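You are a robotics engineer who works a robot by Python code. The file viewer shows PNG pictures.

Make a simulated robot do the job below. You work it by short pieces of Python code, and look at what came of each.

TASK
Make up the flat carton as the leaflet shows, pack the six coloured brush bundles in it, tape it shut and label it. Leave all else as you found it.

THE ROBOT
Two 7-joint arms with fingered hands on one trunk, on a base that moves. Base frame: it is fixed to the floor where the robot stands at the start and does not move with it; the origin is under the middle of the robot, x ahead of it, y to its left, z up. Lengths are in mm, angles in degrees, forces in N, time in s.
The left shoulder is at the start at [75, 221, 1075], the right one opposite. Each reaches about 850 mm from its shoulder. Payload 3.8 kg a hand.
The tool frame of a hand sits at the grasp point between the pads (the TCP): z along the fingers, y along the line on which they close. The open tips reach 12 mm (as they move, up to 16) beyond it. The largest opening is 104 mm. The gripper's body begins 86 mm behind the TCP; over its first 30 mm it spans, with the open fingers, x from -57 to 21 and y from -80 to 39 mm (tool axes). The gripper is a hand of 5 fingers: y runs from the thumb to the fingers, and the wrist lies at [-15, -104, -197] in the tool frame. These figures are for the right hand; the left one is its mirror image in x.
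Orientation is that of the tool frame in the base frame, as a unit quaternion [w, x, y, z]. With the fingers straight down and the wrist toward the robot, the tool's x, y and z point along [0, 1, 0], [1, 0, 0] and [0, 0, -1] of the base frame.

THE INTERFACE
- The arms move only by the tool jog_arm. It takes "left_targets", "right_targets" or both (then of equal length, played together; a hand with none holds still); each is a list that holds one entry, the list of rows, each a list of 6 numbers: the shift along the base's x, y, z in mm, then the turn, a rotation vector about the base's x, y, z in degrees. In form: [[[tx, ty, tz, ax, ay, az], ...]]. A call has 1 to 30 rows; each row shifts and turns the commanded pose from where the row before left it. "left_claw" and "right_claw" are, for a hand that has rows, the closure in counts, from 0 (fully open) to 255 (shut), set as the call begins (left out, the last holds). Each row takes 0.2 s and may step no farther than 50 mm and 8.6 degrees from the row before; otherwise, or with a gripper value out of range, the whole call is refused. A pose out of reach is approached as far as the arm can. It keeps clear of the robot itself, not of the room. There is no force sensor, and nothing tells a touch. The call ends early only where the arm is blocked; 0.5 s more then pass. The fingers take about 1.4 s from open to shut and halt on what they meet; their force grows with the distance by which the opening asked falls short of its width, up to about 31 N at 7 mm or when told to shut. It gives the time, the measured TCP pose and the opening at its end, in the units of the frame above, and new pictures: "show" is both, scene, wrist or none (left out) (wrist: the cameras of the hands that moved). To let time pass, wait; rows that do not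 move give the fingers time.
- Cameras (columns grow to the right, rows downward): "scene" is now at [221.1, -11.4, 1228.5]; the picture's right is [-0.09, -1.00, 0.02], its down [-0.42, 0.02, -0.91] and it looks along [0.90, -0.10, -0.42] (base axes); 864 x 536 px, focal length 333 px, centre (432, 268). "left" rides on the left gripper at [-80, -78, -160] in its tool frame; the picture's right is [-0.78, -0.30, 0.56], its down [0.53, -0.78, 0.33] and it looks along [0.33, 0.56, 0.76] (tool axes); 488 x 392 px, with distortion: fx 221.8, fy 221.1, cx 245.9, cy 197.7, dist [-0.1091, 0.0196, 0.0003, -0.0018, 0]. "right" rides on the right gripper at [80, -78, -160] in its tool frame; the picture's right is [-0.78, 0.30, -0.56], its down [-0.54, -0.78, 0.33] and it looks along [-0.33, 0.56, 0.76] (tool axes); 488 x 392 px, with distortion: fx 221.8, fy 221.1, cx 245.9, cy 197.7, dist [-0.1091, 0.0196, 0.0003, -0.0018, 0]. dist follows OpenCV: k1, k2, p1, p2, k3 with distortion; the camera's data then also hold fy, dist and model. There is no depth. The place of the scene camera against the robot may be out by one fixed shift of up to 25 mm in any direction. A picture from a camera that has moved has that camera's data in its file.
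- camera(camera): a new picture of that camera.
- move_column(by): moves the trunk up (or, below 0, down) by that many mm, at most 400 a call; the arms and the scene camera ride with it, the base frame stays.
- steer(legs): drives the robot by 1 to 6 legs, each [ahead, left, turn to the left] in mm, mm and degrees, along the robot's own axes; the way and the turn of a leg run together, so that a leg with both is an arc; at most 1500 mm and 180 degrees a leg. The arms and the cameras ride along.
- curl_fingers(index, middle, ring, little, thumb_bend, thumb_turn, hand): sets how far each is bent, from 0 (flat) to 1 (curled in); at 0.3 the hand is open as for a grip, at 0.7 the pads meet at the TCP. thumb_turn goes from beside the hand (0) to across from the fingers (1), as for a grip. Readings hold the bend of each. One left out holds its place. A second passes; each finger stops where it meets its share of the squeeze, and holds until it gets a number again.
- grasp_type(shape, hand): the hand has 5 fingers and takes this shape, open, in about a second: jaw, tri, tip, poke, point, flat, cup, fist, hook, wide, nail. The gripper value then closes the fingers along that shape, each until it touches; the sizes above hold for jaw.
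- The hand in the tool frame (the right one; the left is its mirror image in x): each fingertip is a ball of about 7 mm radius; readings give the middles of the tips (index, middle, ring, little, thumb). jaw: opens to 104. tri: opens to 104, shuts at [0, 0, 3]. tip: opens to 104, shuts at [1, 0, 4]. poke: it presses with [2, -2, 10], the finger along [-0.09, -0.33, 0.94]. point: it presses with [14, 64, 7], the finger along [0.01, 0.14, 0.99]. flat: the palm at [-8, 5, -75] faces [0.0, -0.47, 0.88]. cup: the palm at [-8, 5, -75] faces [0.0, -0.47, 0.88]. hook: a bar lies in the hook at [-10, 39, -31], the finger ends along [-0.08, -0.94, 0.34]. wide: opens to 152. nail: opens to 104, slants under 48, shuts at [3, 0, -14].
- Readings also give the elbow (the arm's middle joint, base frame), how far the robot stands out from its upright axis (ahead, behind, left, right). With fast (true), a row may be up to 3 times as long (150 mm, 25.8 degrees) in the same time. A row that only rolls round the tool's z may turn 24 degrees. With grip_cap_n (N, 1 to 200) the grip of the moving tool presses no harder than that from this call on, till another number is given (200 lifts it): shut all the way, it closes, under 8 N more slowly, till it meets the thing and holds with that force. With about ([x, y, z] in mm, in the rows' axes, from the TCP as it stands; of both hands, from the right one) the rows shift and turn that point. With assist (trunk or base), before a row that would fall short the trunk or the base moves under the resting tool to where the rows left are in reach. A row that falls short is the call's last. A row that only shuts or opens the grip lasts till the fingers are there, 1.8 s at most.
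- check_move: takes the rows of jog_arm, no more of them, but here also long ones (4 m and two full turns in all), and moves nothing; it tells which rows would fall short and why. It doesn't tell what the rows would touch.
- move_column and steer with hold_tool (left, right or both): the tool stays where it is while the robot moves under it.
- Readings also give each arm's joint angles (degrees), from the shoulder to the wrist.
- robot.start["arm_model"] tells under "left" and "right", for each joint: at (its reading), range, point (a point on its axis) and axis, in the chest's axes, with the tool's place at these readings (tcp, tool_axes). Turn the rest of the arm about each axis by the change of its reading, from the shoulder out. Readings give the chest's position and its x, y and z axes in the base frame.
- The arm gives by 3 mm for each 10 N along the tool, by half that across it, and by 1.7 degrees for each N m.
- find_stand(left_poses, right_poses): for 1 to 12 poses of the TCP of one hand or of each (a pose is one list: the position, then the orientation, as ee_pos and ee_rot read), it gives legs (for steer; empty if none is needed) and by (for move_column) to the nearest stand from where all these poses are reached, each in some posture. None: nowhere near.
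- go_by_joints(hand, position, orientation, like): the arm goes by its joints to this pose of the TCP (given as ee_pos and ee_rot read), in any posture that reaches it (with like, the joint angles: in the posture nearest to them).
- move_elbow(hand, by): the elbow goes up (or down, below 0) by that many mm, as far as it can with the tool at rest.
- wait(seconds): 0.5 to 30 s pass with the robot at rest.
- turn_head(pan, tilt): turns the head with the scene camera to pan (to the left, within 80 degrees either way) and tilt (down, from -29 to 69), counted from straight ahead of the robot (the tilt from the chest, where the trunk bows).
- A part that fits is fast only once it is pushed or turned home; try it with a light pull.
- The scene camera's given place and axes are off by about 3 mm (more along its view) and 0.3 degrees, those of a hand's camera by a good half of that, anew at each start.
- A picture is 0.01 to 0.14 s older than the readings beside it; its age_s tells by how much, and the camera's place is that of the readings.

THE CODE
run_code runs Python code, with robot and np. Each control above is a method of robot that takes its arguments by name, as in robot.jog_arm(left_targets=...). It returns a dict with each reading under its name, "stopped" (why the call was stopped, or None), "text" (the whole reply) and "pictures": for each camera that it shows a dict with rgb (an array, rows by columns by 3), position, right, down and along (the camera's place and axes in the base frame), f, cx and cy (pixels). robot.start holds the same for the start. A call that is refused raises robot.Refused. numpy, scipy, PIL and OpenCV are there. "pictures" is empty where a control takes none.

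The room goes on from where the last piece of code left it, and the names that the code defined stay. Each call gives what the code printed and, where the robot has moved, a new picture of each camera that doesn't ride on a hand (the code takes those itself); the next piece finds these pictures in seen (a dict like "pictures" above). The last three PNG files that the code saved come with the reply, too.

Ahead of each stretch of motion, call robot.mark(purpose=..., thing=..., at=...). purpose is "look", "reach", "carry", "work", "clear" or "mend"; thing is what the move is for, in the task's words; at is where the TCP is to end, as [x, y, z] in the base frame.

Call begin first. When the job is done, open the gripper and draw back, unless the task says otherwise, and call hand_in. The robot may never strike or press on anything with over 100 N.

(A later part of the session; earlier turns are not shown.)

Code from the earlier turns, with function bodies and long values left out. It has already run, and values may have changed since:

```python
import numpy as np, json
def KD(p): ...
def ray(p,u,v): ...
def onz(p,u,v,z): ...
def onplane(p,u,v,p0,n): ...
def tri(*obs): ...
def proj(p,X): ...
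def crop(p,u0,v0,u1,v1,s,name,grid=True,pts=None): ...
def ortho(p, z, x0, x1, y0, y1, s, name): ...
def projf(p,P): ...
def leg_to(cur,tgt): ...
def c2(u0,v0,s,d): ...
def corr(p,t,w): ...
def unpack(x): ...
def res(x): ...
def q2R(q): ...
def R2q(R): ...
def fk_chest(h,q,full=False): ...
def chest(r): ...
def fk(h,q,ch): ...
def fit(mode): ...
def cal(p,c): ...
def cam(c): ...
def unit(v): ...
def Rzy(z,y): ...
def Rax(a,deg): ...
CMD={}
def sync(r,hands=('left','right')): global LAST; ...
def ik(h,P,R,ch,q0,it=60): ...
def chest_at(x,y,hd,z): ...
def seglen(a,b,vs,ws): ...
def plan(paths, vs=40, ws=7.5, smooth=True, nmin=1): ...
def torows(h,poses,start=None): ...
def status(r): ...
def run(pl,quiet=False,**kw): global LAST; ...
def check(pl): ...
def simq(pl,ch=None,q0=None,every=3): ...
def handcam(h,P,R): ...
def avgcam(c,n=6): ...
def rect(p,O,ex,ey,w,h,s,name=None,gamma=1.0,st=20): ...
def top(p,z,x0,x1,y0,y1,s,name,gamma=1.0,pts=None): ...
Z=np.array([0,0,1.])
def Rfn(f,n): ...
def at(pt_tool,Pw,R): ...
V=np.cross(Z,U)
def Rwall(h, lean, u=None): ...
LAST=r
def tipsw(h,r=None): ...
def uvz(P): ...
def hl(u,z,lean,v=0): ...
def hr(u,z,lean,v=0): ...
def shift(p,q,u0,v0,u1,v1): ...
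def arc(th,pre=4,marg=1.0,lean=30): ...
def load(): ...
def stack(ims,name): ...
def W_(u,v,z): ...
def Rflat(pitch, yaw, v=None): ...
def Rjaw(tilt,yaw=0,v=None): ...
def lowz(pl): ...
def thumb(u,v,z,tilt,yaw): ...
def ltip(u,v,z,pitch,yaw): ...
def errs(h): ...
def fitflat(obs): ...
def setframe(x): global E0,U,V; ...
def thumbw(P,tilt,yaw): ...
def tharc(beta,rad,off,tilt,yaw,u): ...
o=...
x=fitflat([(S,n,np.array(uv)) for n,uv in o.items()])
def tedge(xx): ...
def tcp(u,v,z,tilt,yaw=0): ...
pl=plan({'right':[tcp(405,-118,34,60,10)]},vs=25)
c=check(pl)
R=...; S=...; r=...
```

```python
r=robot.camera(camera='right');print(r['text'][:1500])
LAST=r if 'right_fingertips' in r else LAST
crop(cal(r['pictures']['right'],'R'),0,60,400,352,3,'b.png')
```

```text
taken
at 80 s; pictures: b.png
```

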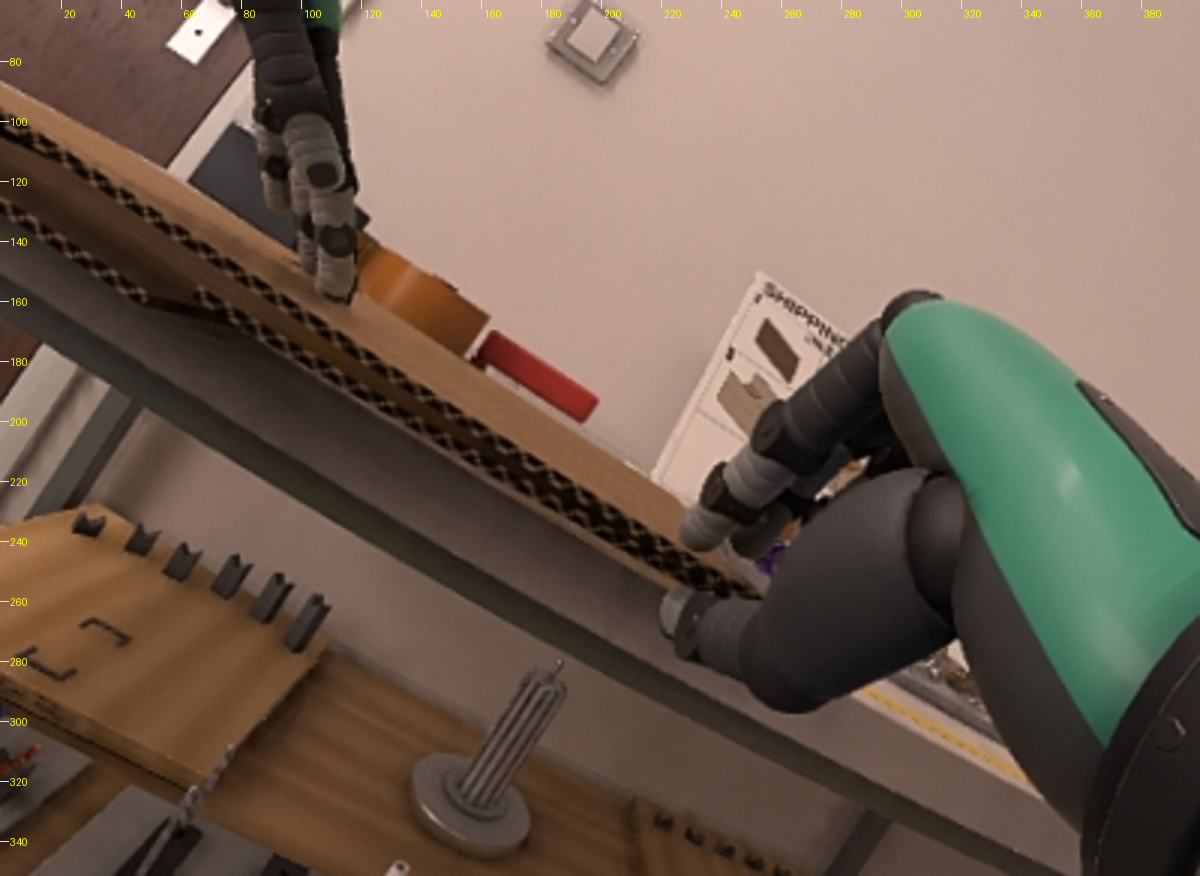

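```python
r=robot.wait(seconds=1.2);LAST=r;status(r)
print(uvz(tipsw('right')),r['right_fingertips'])
S=avgcam('scene',2);R=avgcam('right',2)
crop(S,290,230,590,420,5,'a.png');crop(R,0,40,400,332,3.5,'b.png')
```

```text
t 81.7 stopped: None
  left [ 793.6 -131.8  840.5] err [ 5.1 -0.1  7.4] [ 1.5 -1.6 -0.6] w 0.1 bend [0.0, 0.0, 0.0, 0.02, 0.7, 0.0] q [ 27  39 -52 105  46 -66  -5] elb [ 496. -382. 1072.]
  right [1039.4 -192.5  848.9] err [ 0.4 -2.6  3.9] [ 0.8 -0.5  0.3] w 1.1 bend [0.71, 0.72, 0.72, 0.72, 0.58, 1.0] q [ 17  51 -92 101 -89 -82 131] elb [1309. -465. 1082.]
[[ 398.9 -119.6   24.9]
 [ 416.6 -115.6   26.5]
 [ 432.1 -116.5   27.1]
 [ 449.3 -122.4   35.5]
 [ 406.5 -128.2   10.5]] [[6.4, -1.5, 3.3], [-11.7, 0.1, 3.3], [-26.8, -1.3, -0.1], [-42.8, 1.6, -11.9], [0.6, -18.9, 1.8]]
at 82 s; pictures: scene, a.png, b.png
```

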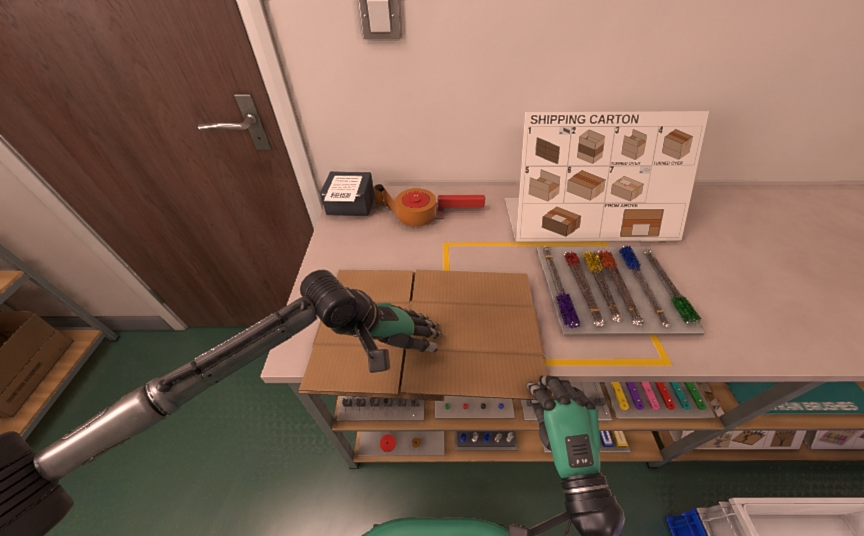

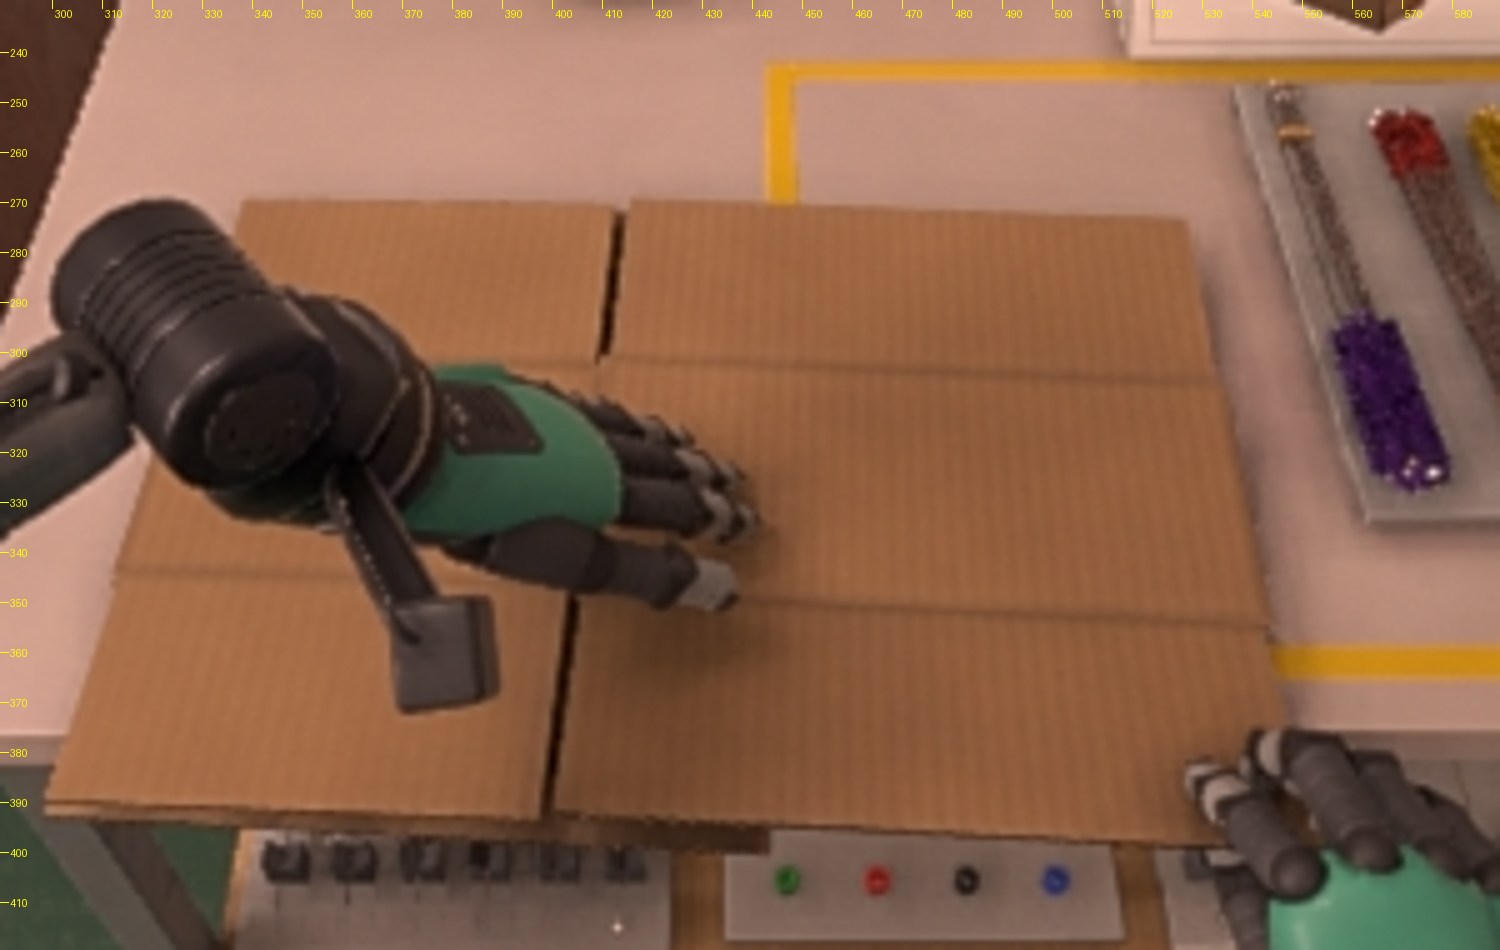

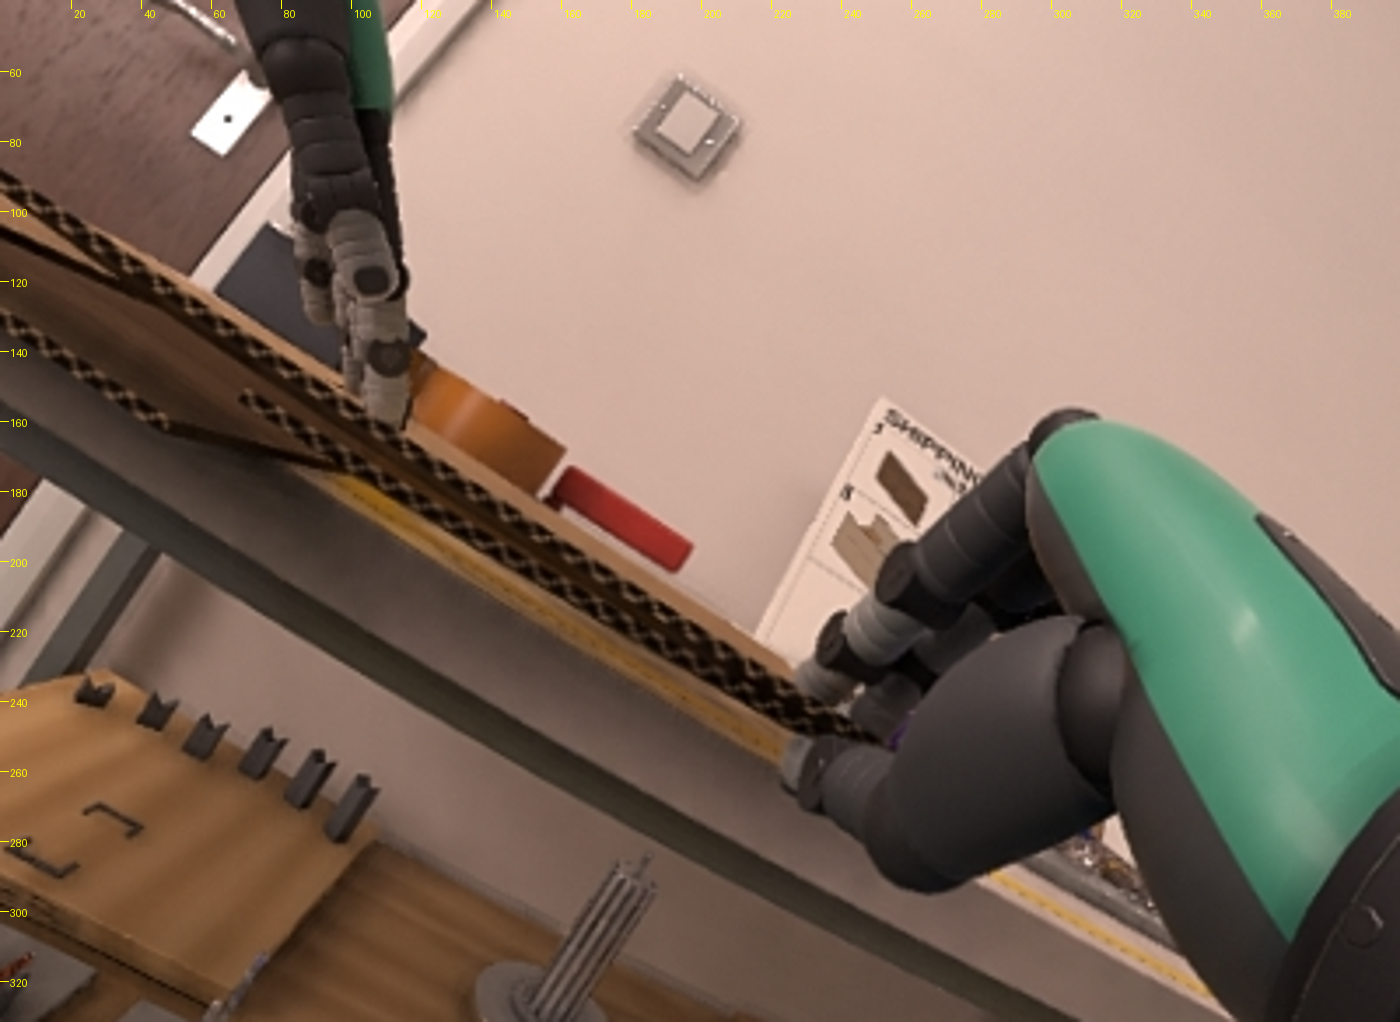

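```python
PL,RL=CMD['left'];PR,RR=CMD['right']
sh=40*V
robot.mark(purpose="reach",thing="flat carton",at=[float(a) for a in ltip(225,-135,16,12,-12)[0]])
pl=plan({'left':[(PL+[0,0,36],RL),ltip(215,-90,55,28,-35),ltip(222,-150,32,16,-16),ltip(225,-140,17,12,-12)],
 'right':[(PR+[0,0,2],RR),(PR+0.6*sh+[0,0,7],RR),(PR+sh+[0,0,7],RR),(PR+sh+[0,0,7],RR)]},vs=[18,35,35,20],smooth=False)
c=check(pl);lowz(pl)
if 'fall short' not in c['text']:
    r=run(pl)
    S=avgcam('scene',2);R=avgcam('right',2);L=avgcam('left',2)
    crop(S,290,230,590,420,5,'a.png');crop(R,0,40,400,332,3.5,'b.png',pts=tipsw('left'));crop(L,100,0,450,260,4,'c.png',pts=tipsw('left'))
```

```text
10 rows; every row is in reach
left fingertips at the last pose, as now bent (base frame): [[876.0, -214.0, 840.0], [858.0, -196.0, 839.0], [835.0, -200.0, 841.0], [806.0, -217.0, 843.0], [891.0, -265.0, 852.0]]
right fingertips at the last pose, as now bent (base frame): [[1038.0, -150.0, 853.0], [1056.0, -148.0, 854.0], [1071.0, -150.0, 854.0], [1087.0, -157.0, 862.0], [1045.0, -159.0, 838.0]]
left lowest tip z per row [21 38 45 49 54 50 43 36 28 17]
right lowest tip z per row [ 8  9 10 12 13 14 14 14 14 14]
t 84.2 stopped: None
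  left [ 838.7 -292.8  790.8] err [-0.3 -1.4  0.5] [-0.3 -0.2 -0.4] w 0.1 bend [0.0, 0.0, 0.0, 0.02, 0.7, 0.0] q [-28  32 -46 121 -49 -43  64] elb [ 513. -610. 1043.]
  right [1045.5 -150.3  856.3] err [ 2.9 -0.3  4.3] [ 0.5 -0.2  0.3] w 1.7 bend [0.71, 0.72, 0.72, 0.72, 0.59, 1.0] q [ 21  51 -90 100 -86 -77 132] elb [1308. -455. 1086.]
at 84 s; pictures: scene, a.png, b.png, c.png
```

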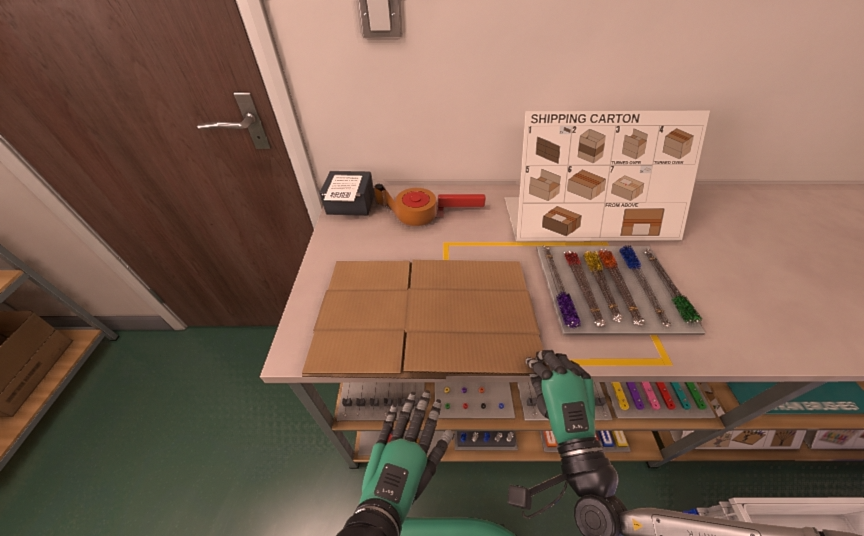

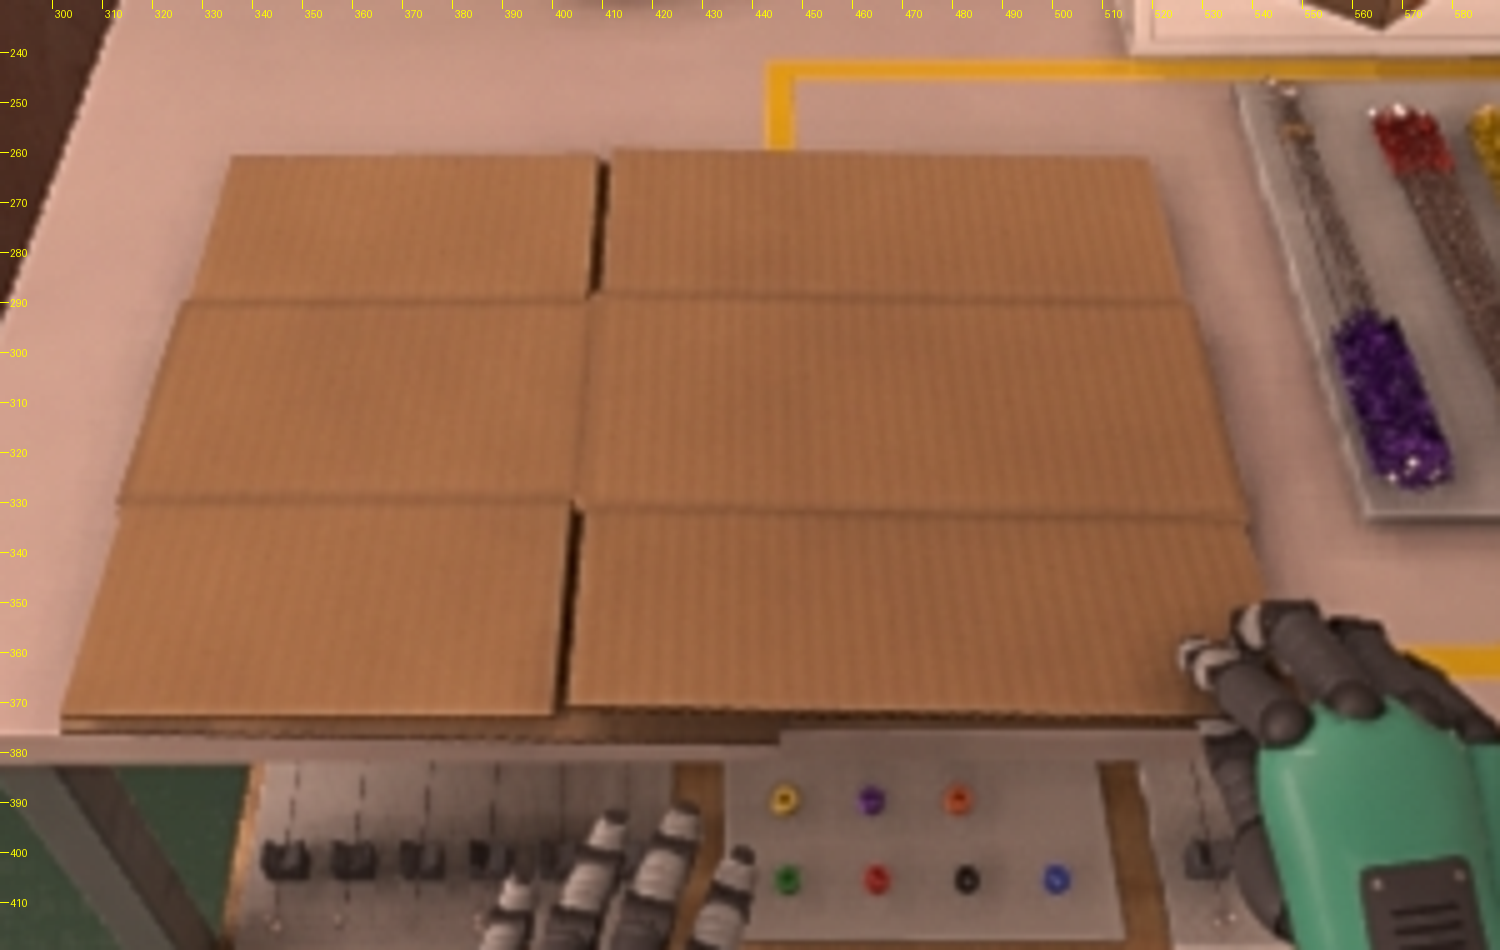

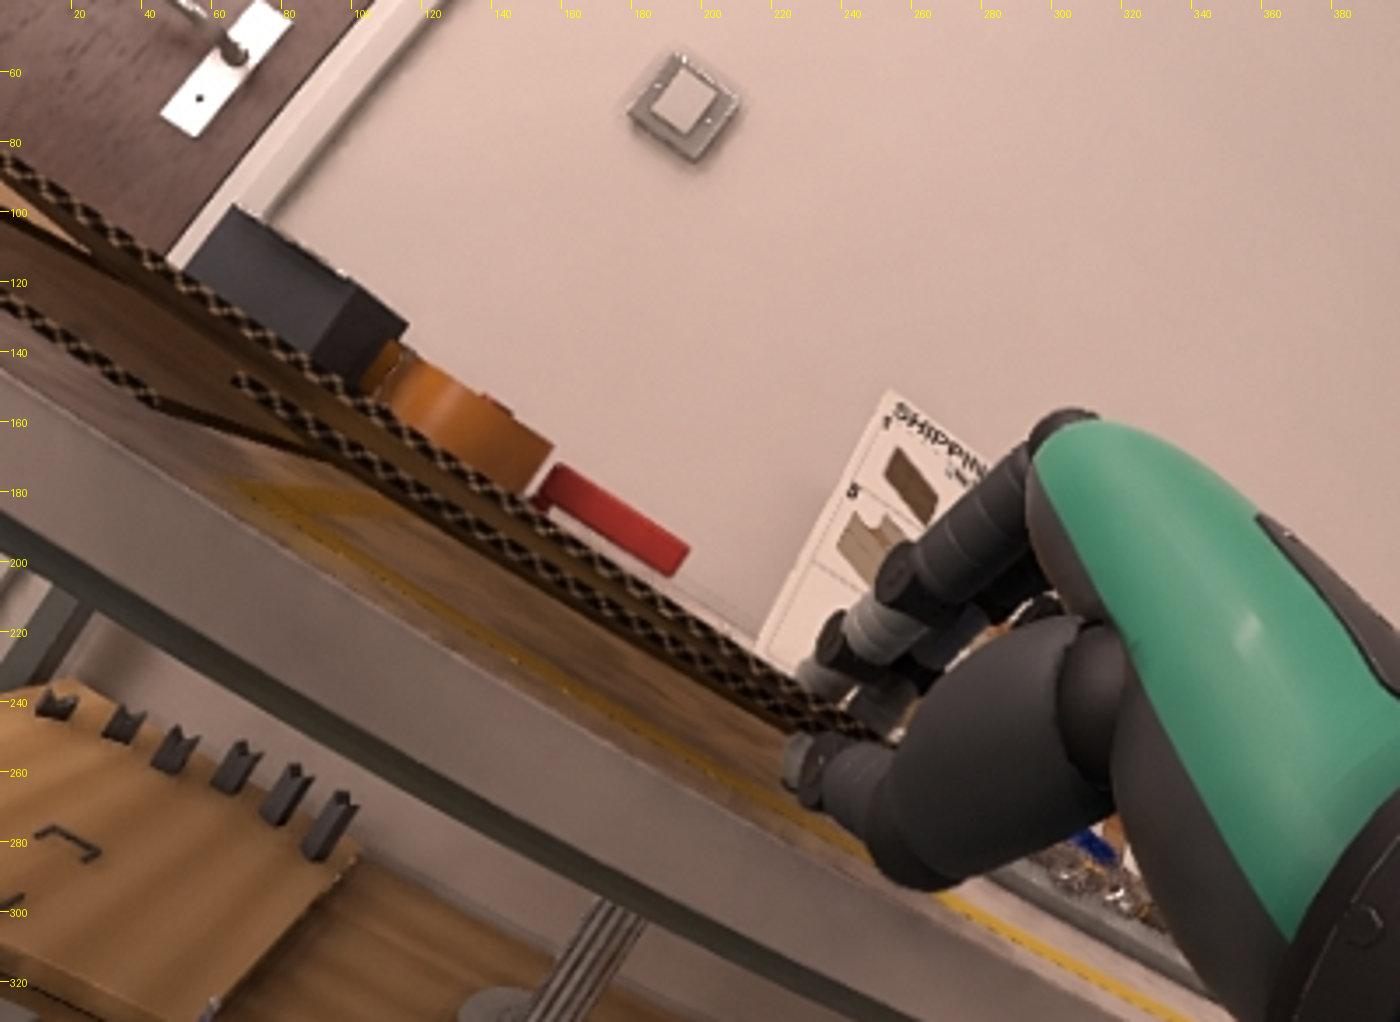

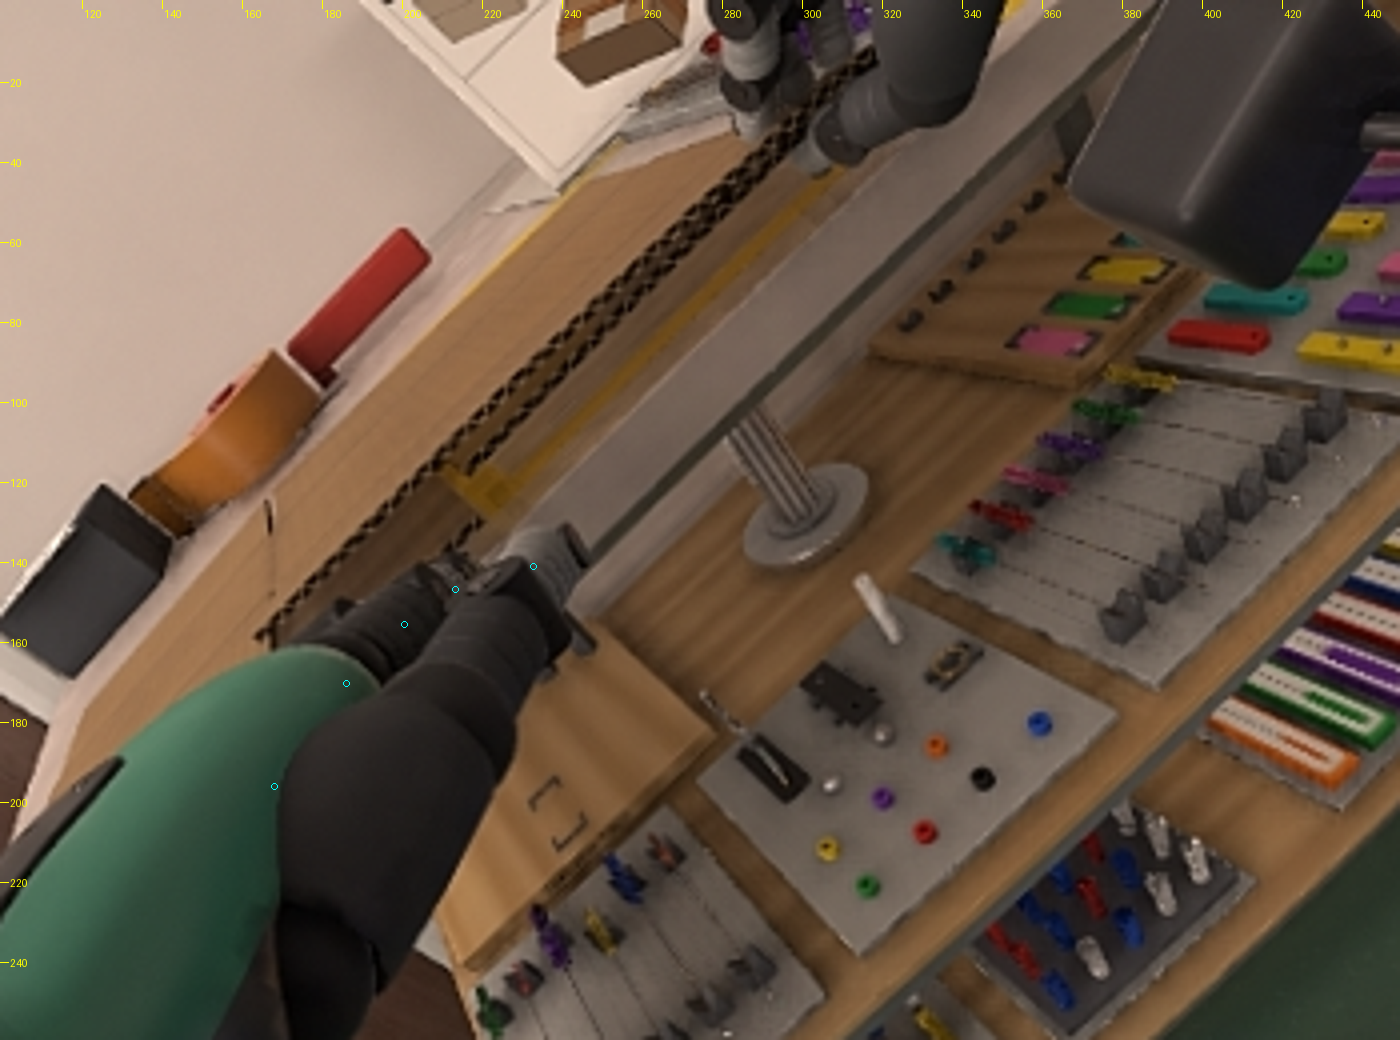

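```python
o=c2(290,230,5,dict(FL=(232,156),fsi=(596,293),nsi=(578,508),FR=(1147,158),rnn=(1251,527),rfn=(1193,303),lnn=(117,505),lfn=(183,300)))
x=fitflat([(S,n,np.array(uv)) for n,uv in o.items()]);setframe(x)
for n,ob in dict(T2c=[(S,403.2,370.5),(L,163.8,157.8)],B1c=[(S,445.3,378),(L,219.5,129.5),(R,45,154.5)],B2c=[(R,66,148),(L,216.5,117)]).items():
    X,e=tri(*ob);print(n,uvz(X),e)
print(uvz(tipsw('left')),uvz(tipsw('right')),[round(tedge(W_(u,-146,0)[0])-W_(u,-146,0)[1],1) for u in (0,220,412)])
```

```text
fit [639.7  -6.6  -2.8] [ 0.8 -0.3 -0.4 -0.2 -0.8  1.1  1.1 -0.9 -1.5 -0.2 -0.  -0.2  0.9  0.7  0.4  0.2]
T2c [[ 187.9 -146.1   36.5]] [1.4, 1.4]
B1c [[ 259.9 -147.4   12.6]] [0.5, 0.5, 0.4]
B2c [[ 267.9 -144.8   24.4]] [0.4, 0.4]
[[ 244.  -195.9   20.8]
 [ 225.9 -179.4   17.8]
 [ 203.4 -182.3   18.8]
 [ 175.3 -202.9   21.2]
 [ 262.  -245.1   31.4]] [[ 405.7 -122.2   32.3]
 [ 422.8 -118.8   33.7]
 [ 439.  -120.4   34.4]
 [ 456.  -126.9   42.8]
 [ 413.1 -131.3   17.5]] [np.float64(3.0), np.float64(8.1), np.float64(12.5)]
at 84 s; pictures: none, as the robot has not moved
```

```python
robot.mark(purpose="work",thing="flat carton",at=[float(a) for a in ltip(233,-124,3,12,-7)[0]])
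PR,RR=CMD['right'];Pt=PR+RR.apply([0,-10,3]);R2_=Rax(Z,8)*RR
pl=plan({'left':[ltip(232,-156,23.5,12,-8),ltip(233,-124,20,12,-7),ltip(233,-124,2,13,-7)]},vs=[15,10,7],smooth=False)
c=check(pl)
if 'fall short' not in c['text']:
    r=run(pl)
    print(uvz(tipsw('left')))
    S=avgcam('scene',2);R=avgcam('right',2);L=avgcam('left',2)
    crop(S,290,230,590,420,5,'a.png');crop(R,0,40,300,280,4,'b.png',pts=tipsw('left'));crop(L,100,0,450,260,4,'c.png',pts=tipsw('left'))
```

```text
8 rows; every row is in reach
left fingertips at the last pose, as now bent (base frame): [[886.0, -158.0, 827.0], [866.0, -143.0, 824.0], [844.0, -148.0, 826.0], [817.0, -170.0, 828.0], [907.0, -206.0, 838.0]]
t 86.2 stopped: None
  left [ 860.9 -239.1  778.8] err [1.4 0.7 1.8] [ 0.5 -0.2 -0.1] w 0.1 bend [0.0, 0.0, 0.0, 0.02, 0.7, 0.0] q [-21  20 -45 112 -47 -47  61] elb [ 569. -589. 1012.]
  right [1044.9 -149.6  855.3] err [2.3 0.4 3.3] [ 0.6 -0.5  0. ] w 0.0 bend [0.71, 0.72, 0.72, 0.72, 0.59, 1.0] q [ 21  51 -90 100 -86 -77 131] elb [1308. -455. 1085.]
[[ 254.2 -136.6    7.7]
 [ 233.7 -122.7    7.9]
 [ 210.8 -130.5    7.5]
 [ 185.7 -153.5    9. ]
 [ 277.2 -183.9   19.1]]
at 86 s; pictures: scene, a.png, b.png, c.png
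```

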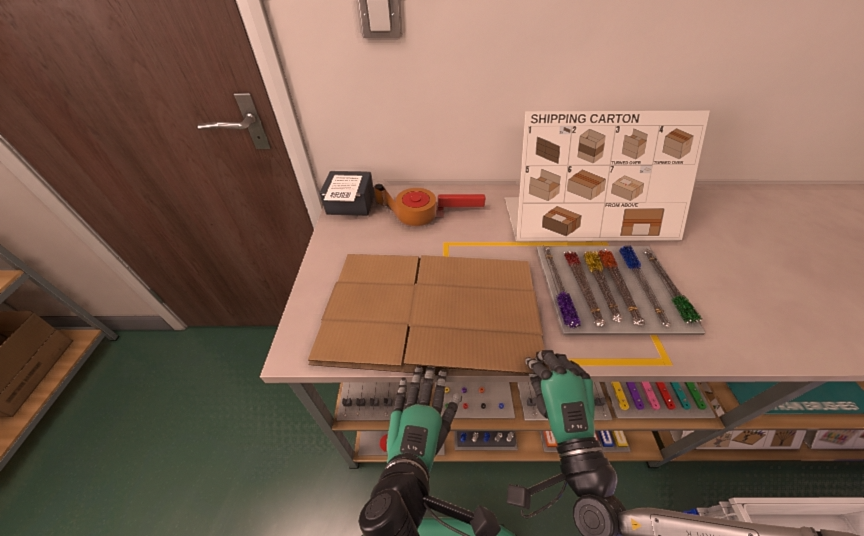

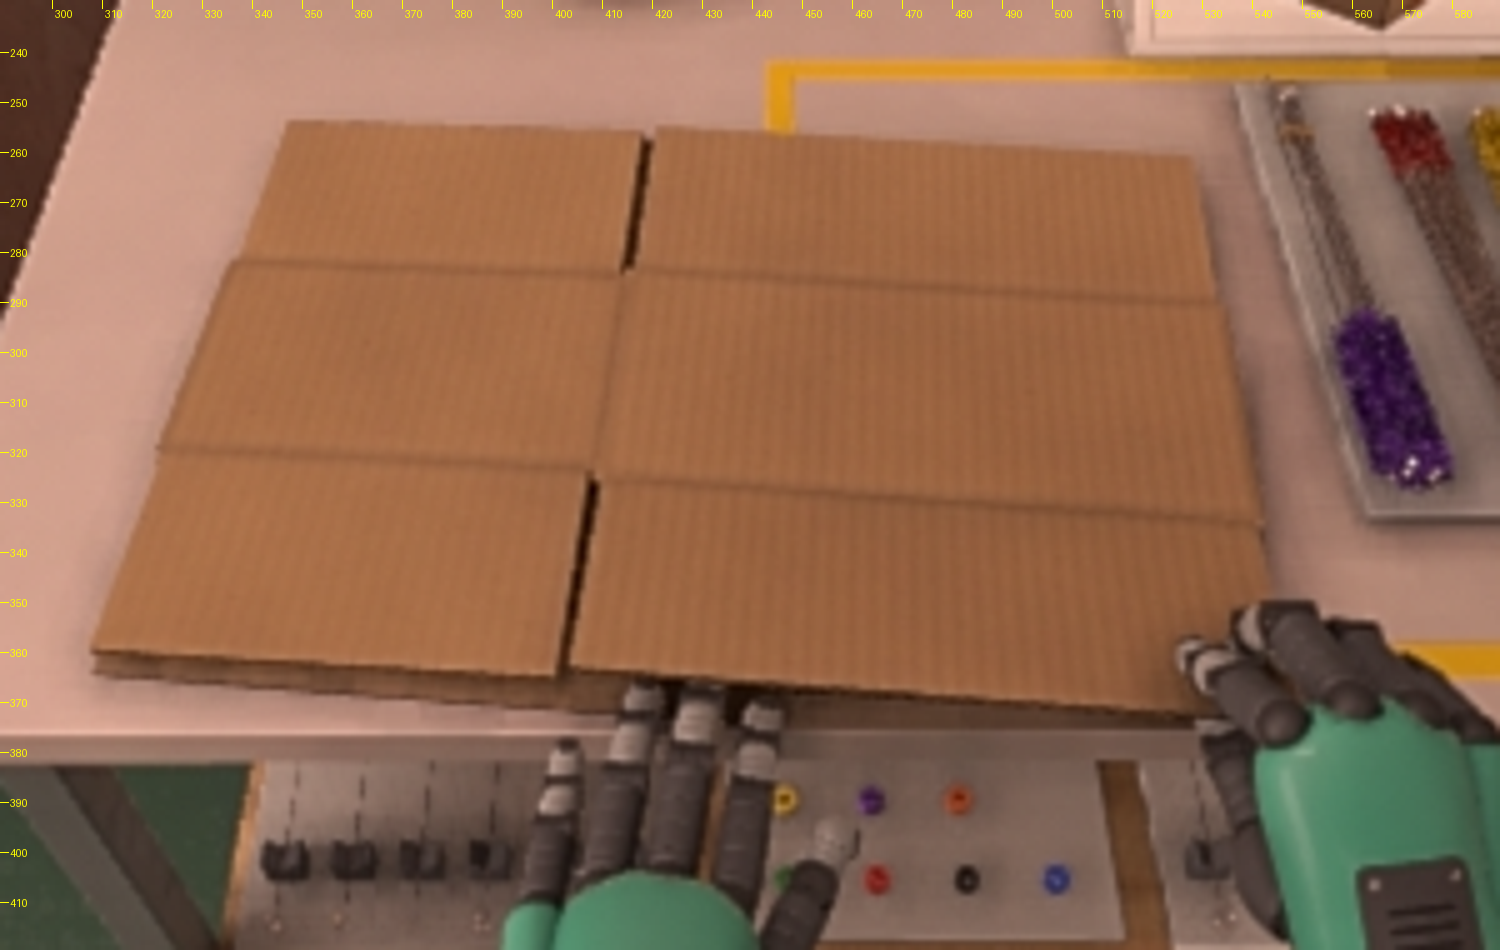

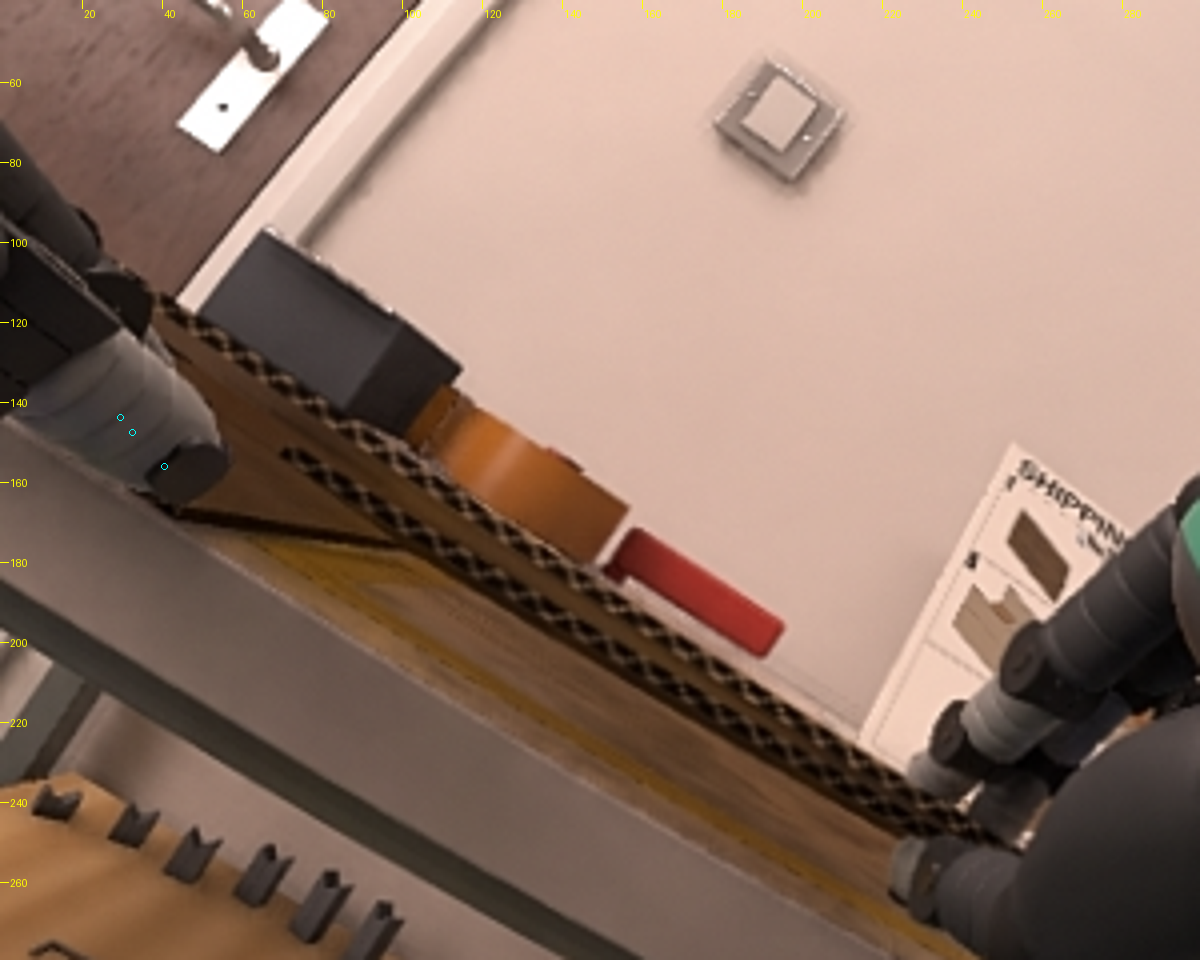

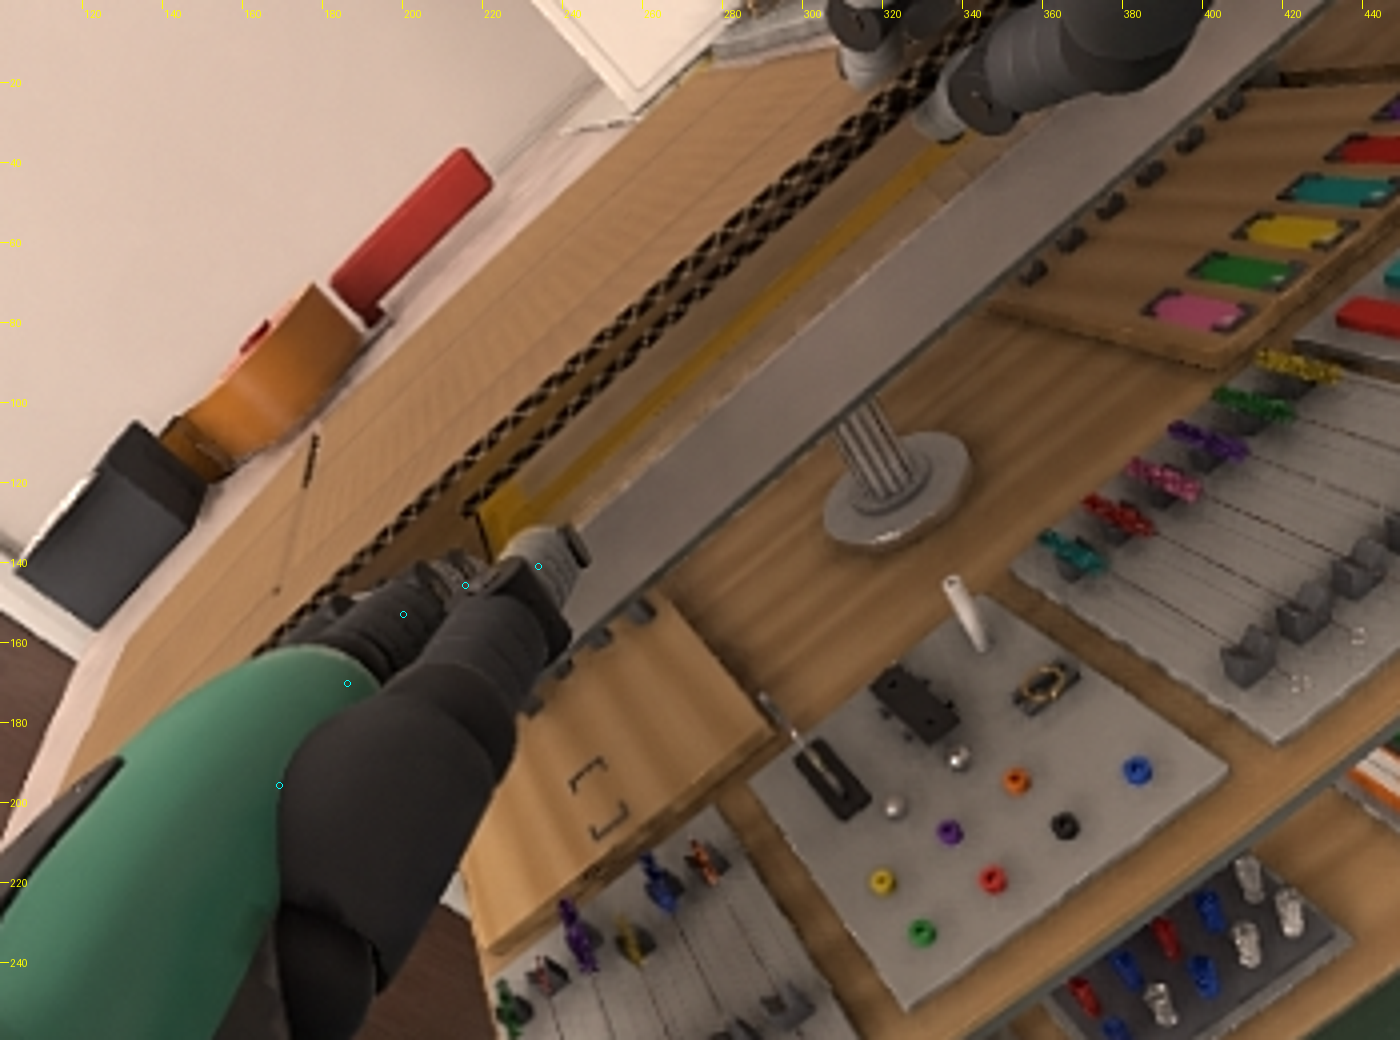

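```python
o=c2(290,230,5,dict(FL=(288,121),fsi=(628,270),nsi=(594,480),FR=(1190,156),rnn=(1263,526),rfn=(1219,301),lnn=(156,450),lfn=(233,261)))
x=fitflat([(S,n,np.array(uv)) for n,uv in o.items()]);setframe(x)
print('B1 edge',uvz(onz(S,308.5,364.2,822)),uvz(onz(S,411,372.3,822)),uvz(onz(R,43,168,822)))
print('E1 corner',uvz(tri((R,101,176),(L,219,128))[0]))
print(uvz(tipsw('left')),uvz(tipsw('right')),[round(tedge(W_(u,-146,0)[0])-W_(u,-146,0)[1],1) for u in (0,220,412)])
```

```text
fit [651.9  18.3  -6.2] [-0.4 -0.6 -0.2 -0.7  0.2  0.2  0.4 -0.4 -0.4  0.   0.9  0.3  0.2  0.9 -0.8 -0.7]
B1 edge [[   4.4 -146.3    1. ]] [[ 195.6 -147.     1. ]] [[ 256.9 -144.9    1. ]]
E1 corner [[260.  -79.1   2.8]]
[[ 252.4 -147.7    7.7]
 [ 231.1 -135.     7.9]
 [ 208.6 -144.2    7.5]
 [ 184.9 -168.5    9. ]
 [ 278.1 -193.6   19.1]] [[ 402.1 -123.8   31.3]
 [ 419.5 -120.9   33. ]
 [ 435.2 -120.2   33.5]
 [ 452.6 -125.8   41.9]
 [ 410.  -132.5   16.5]] [np.float64(-22.7), np.float64(-4.8), np.float64(10.8)]
at 86 s; pictures: none, as the robot has not moved
```

```python
pl=plan({'left':[ltip(230,-136,15,14,-4),ltip(229,-120,15,15,-4),ltip(229,-120,-5,16,-4)]},vs=[8,8,8],smooth=False)
r=run(pl)
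print(uvz(tipsw('left')))
r=robot.curl_fingers(hand='right',index=0.3,middle=0.3,ring=0.3,little=0.3);LAST=r;status(r)
print(uvz(tipsw('right')),r['right_fingertips'])
S=avgcam('scene',2);R=avgcam('right',2);L=avgcam('left',2)
crop(S,290,230,590,420,5,'a.png');crop(R,0,40,340,320,4,'b.png',pts=tipsw('left'))
```

```text
t 88.1 stopped: None
  left [ 861.  -225.   781.7] err [2.1 0.6 6.6] [ 1.5 -0.4 -0.2] w 0.1 bend [0.0, 0.0, 0.0, 0.03, 0.7, 0.0] q [-17  20 -45 112 -40 -49  57] elb [ 571. -577. 1009.]
  right [1045.  -149.5  855.2] err [2.4 0.5 3.2] [ 0.6 -0.3 -0. ] w 0.8 bend [0.71, 0.72, 0.72, 0.72, 0.59, 1.0] q [ 20  50 -90 100 -86 -78 132] elb [1307. -456. 1085.]
[[ 252.8 -132.3    8.8]
 [ 230.6 -117.9    9. ]
 [ 208.  -126.3    9.5]
 [ 185.1 -152.7    9.5]
 [ 277.1 -177.8   20.5]]
t 89.4 stopped: None
  left [ 860.5 -223.5  782.9] err [1.6 2.1 7.8] [ 1.8 -0.3 -0.2] w 96.1 bend [0.0, 0.0, 0.0, 0.02, 0.7, 0.0] q [-17  20 -45 112 -41 -49  57] elb [ 571. -577. 1009.]
  right [1044.9 -150.9  855.6] err [ 2.3 -0.9  3.6] [-0.  -0.2  0.2] w 49.2 bend [0.39, 0.38, 0.32, 0.36, 0.59, 1.0] q [ 21  51 -90 100 -85 -77 132] elb [1306. -454. 1087.]
[[ 396.4 -100.    68.2]
 [ 413.1  -94.4   71.2]
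 [ 431.5  -90.5   80.6]
 [ 449.8 -106.7   89.6]
 [ 408.5 -133.2   14.7]] [[7.0, 43.1, 7.4], [-10.5, 46.8, 7.8], [-29.3, 54.9, 3.3], [-44.1, 52.9, -18.1], [1.9, -20.7, 3.9]]
at 89 s; pictures: scene, a.png, b.png
```

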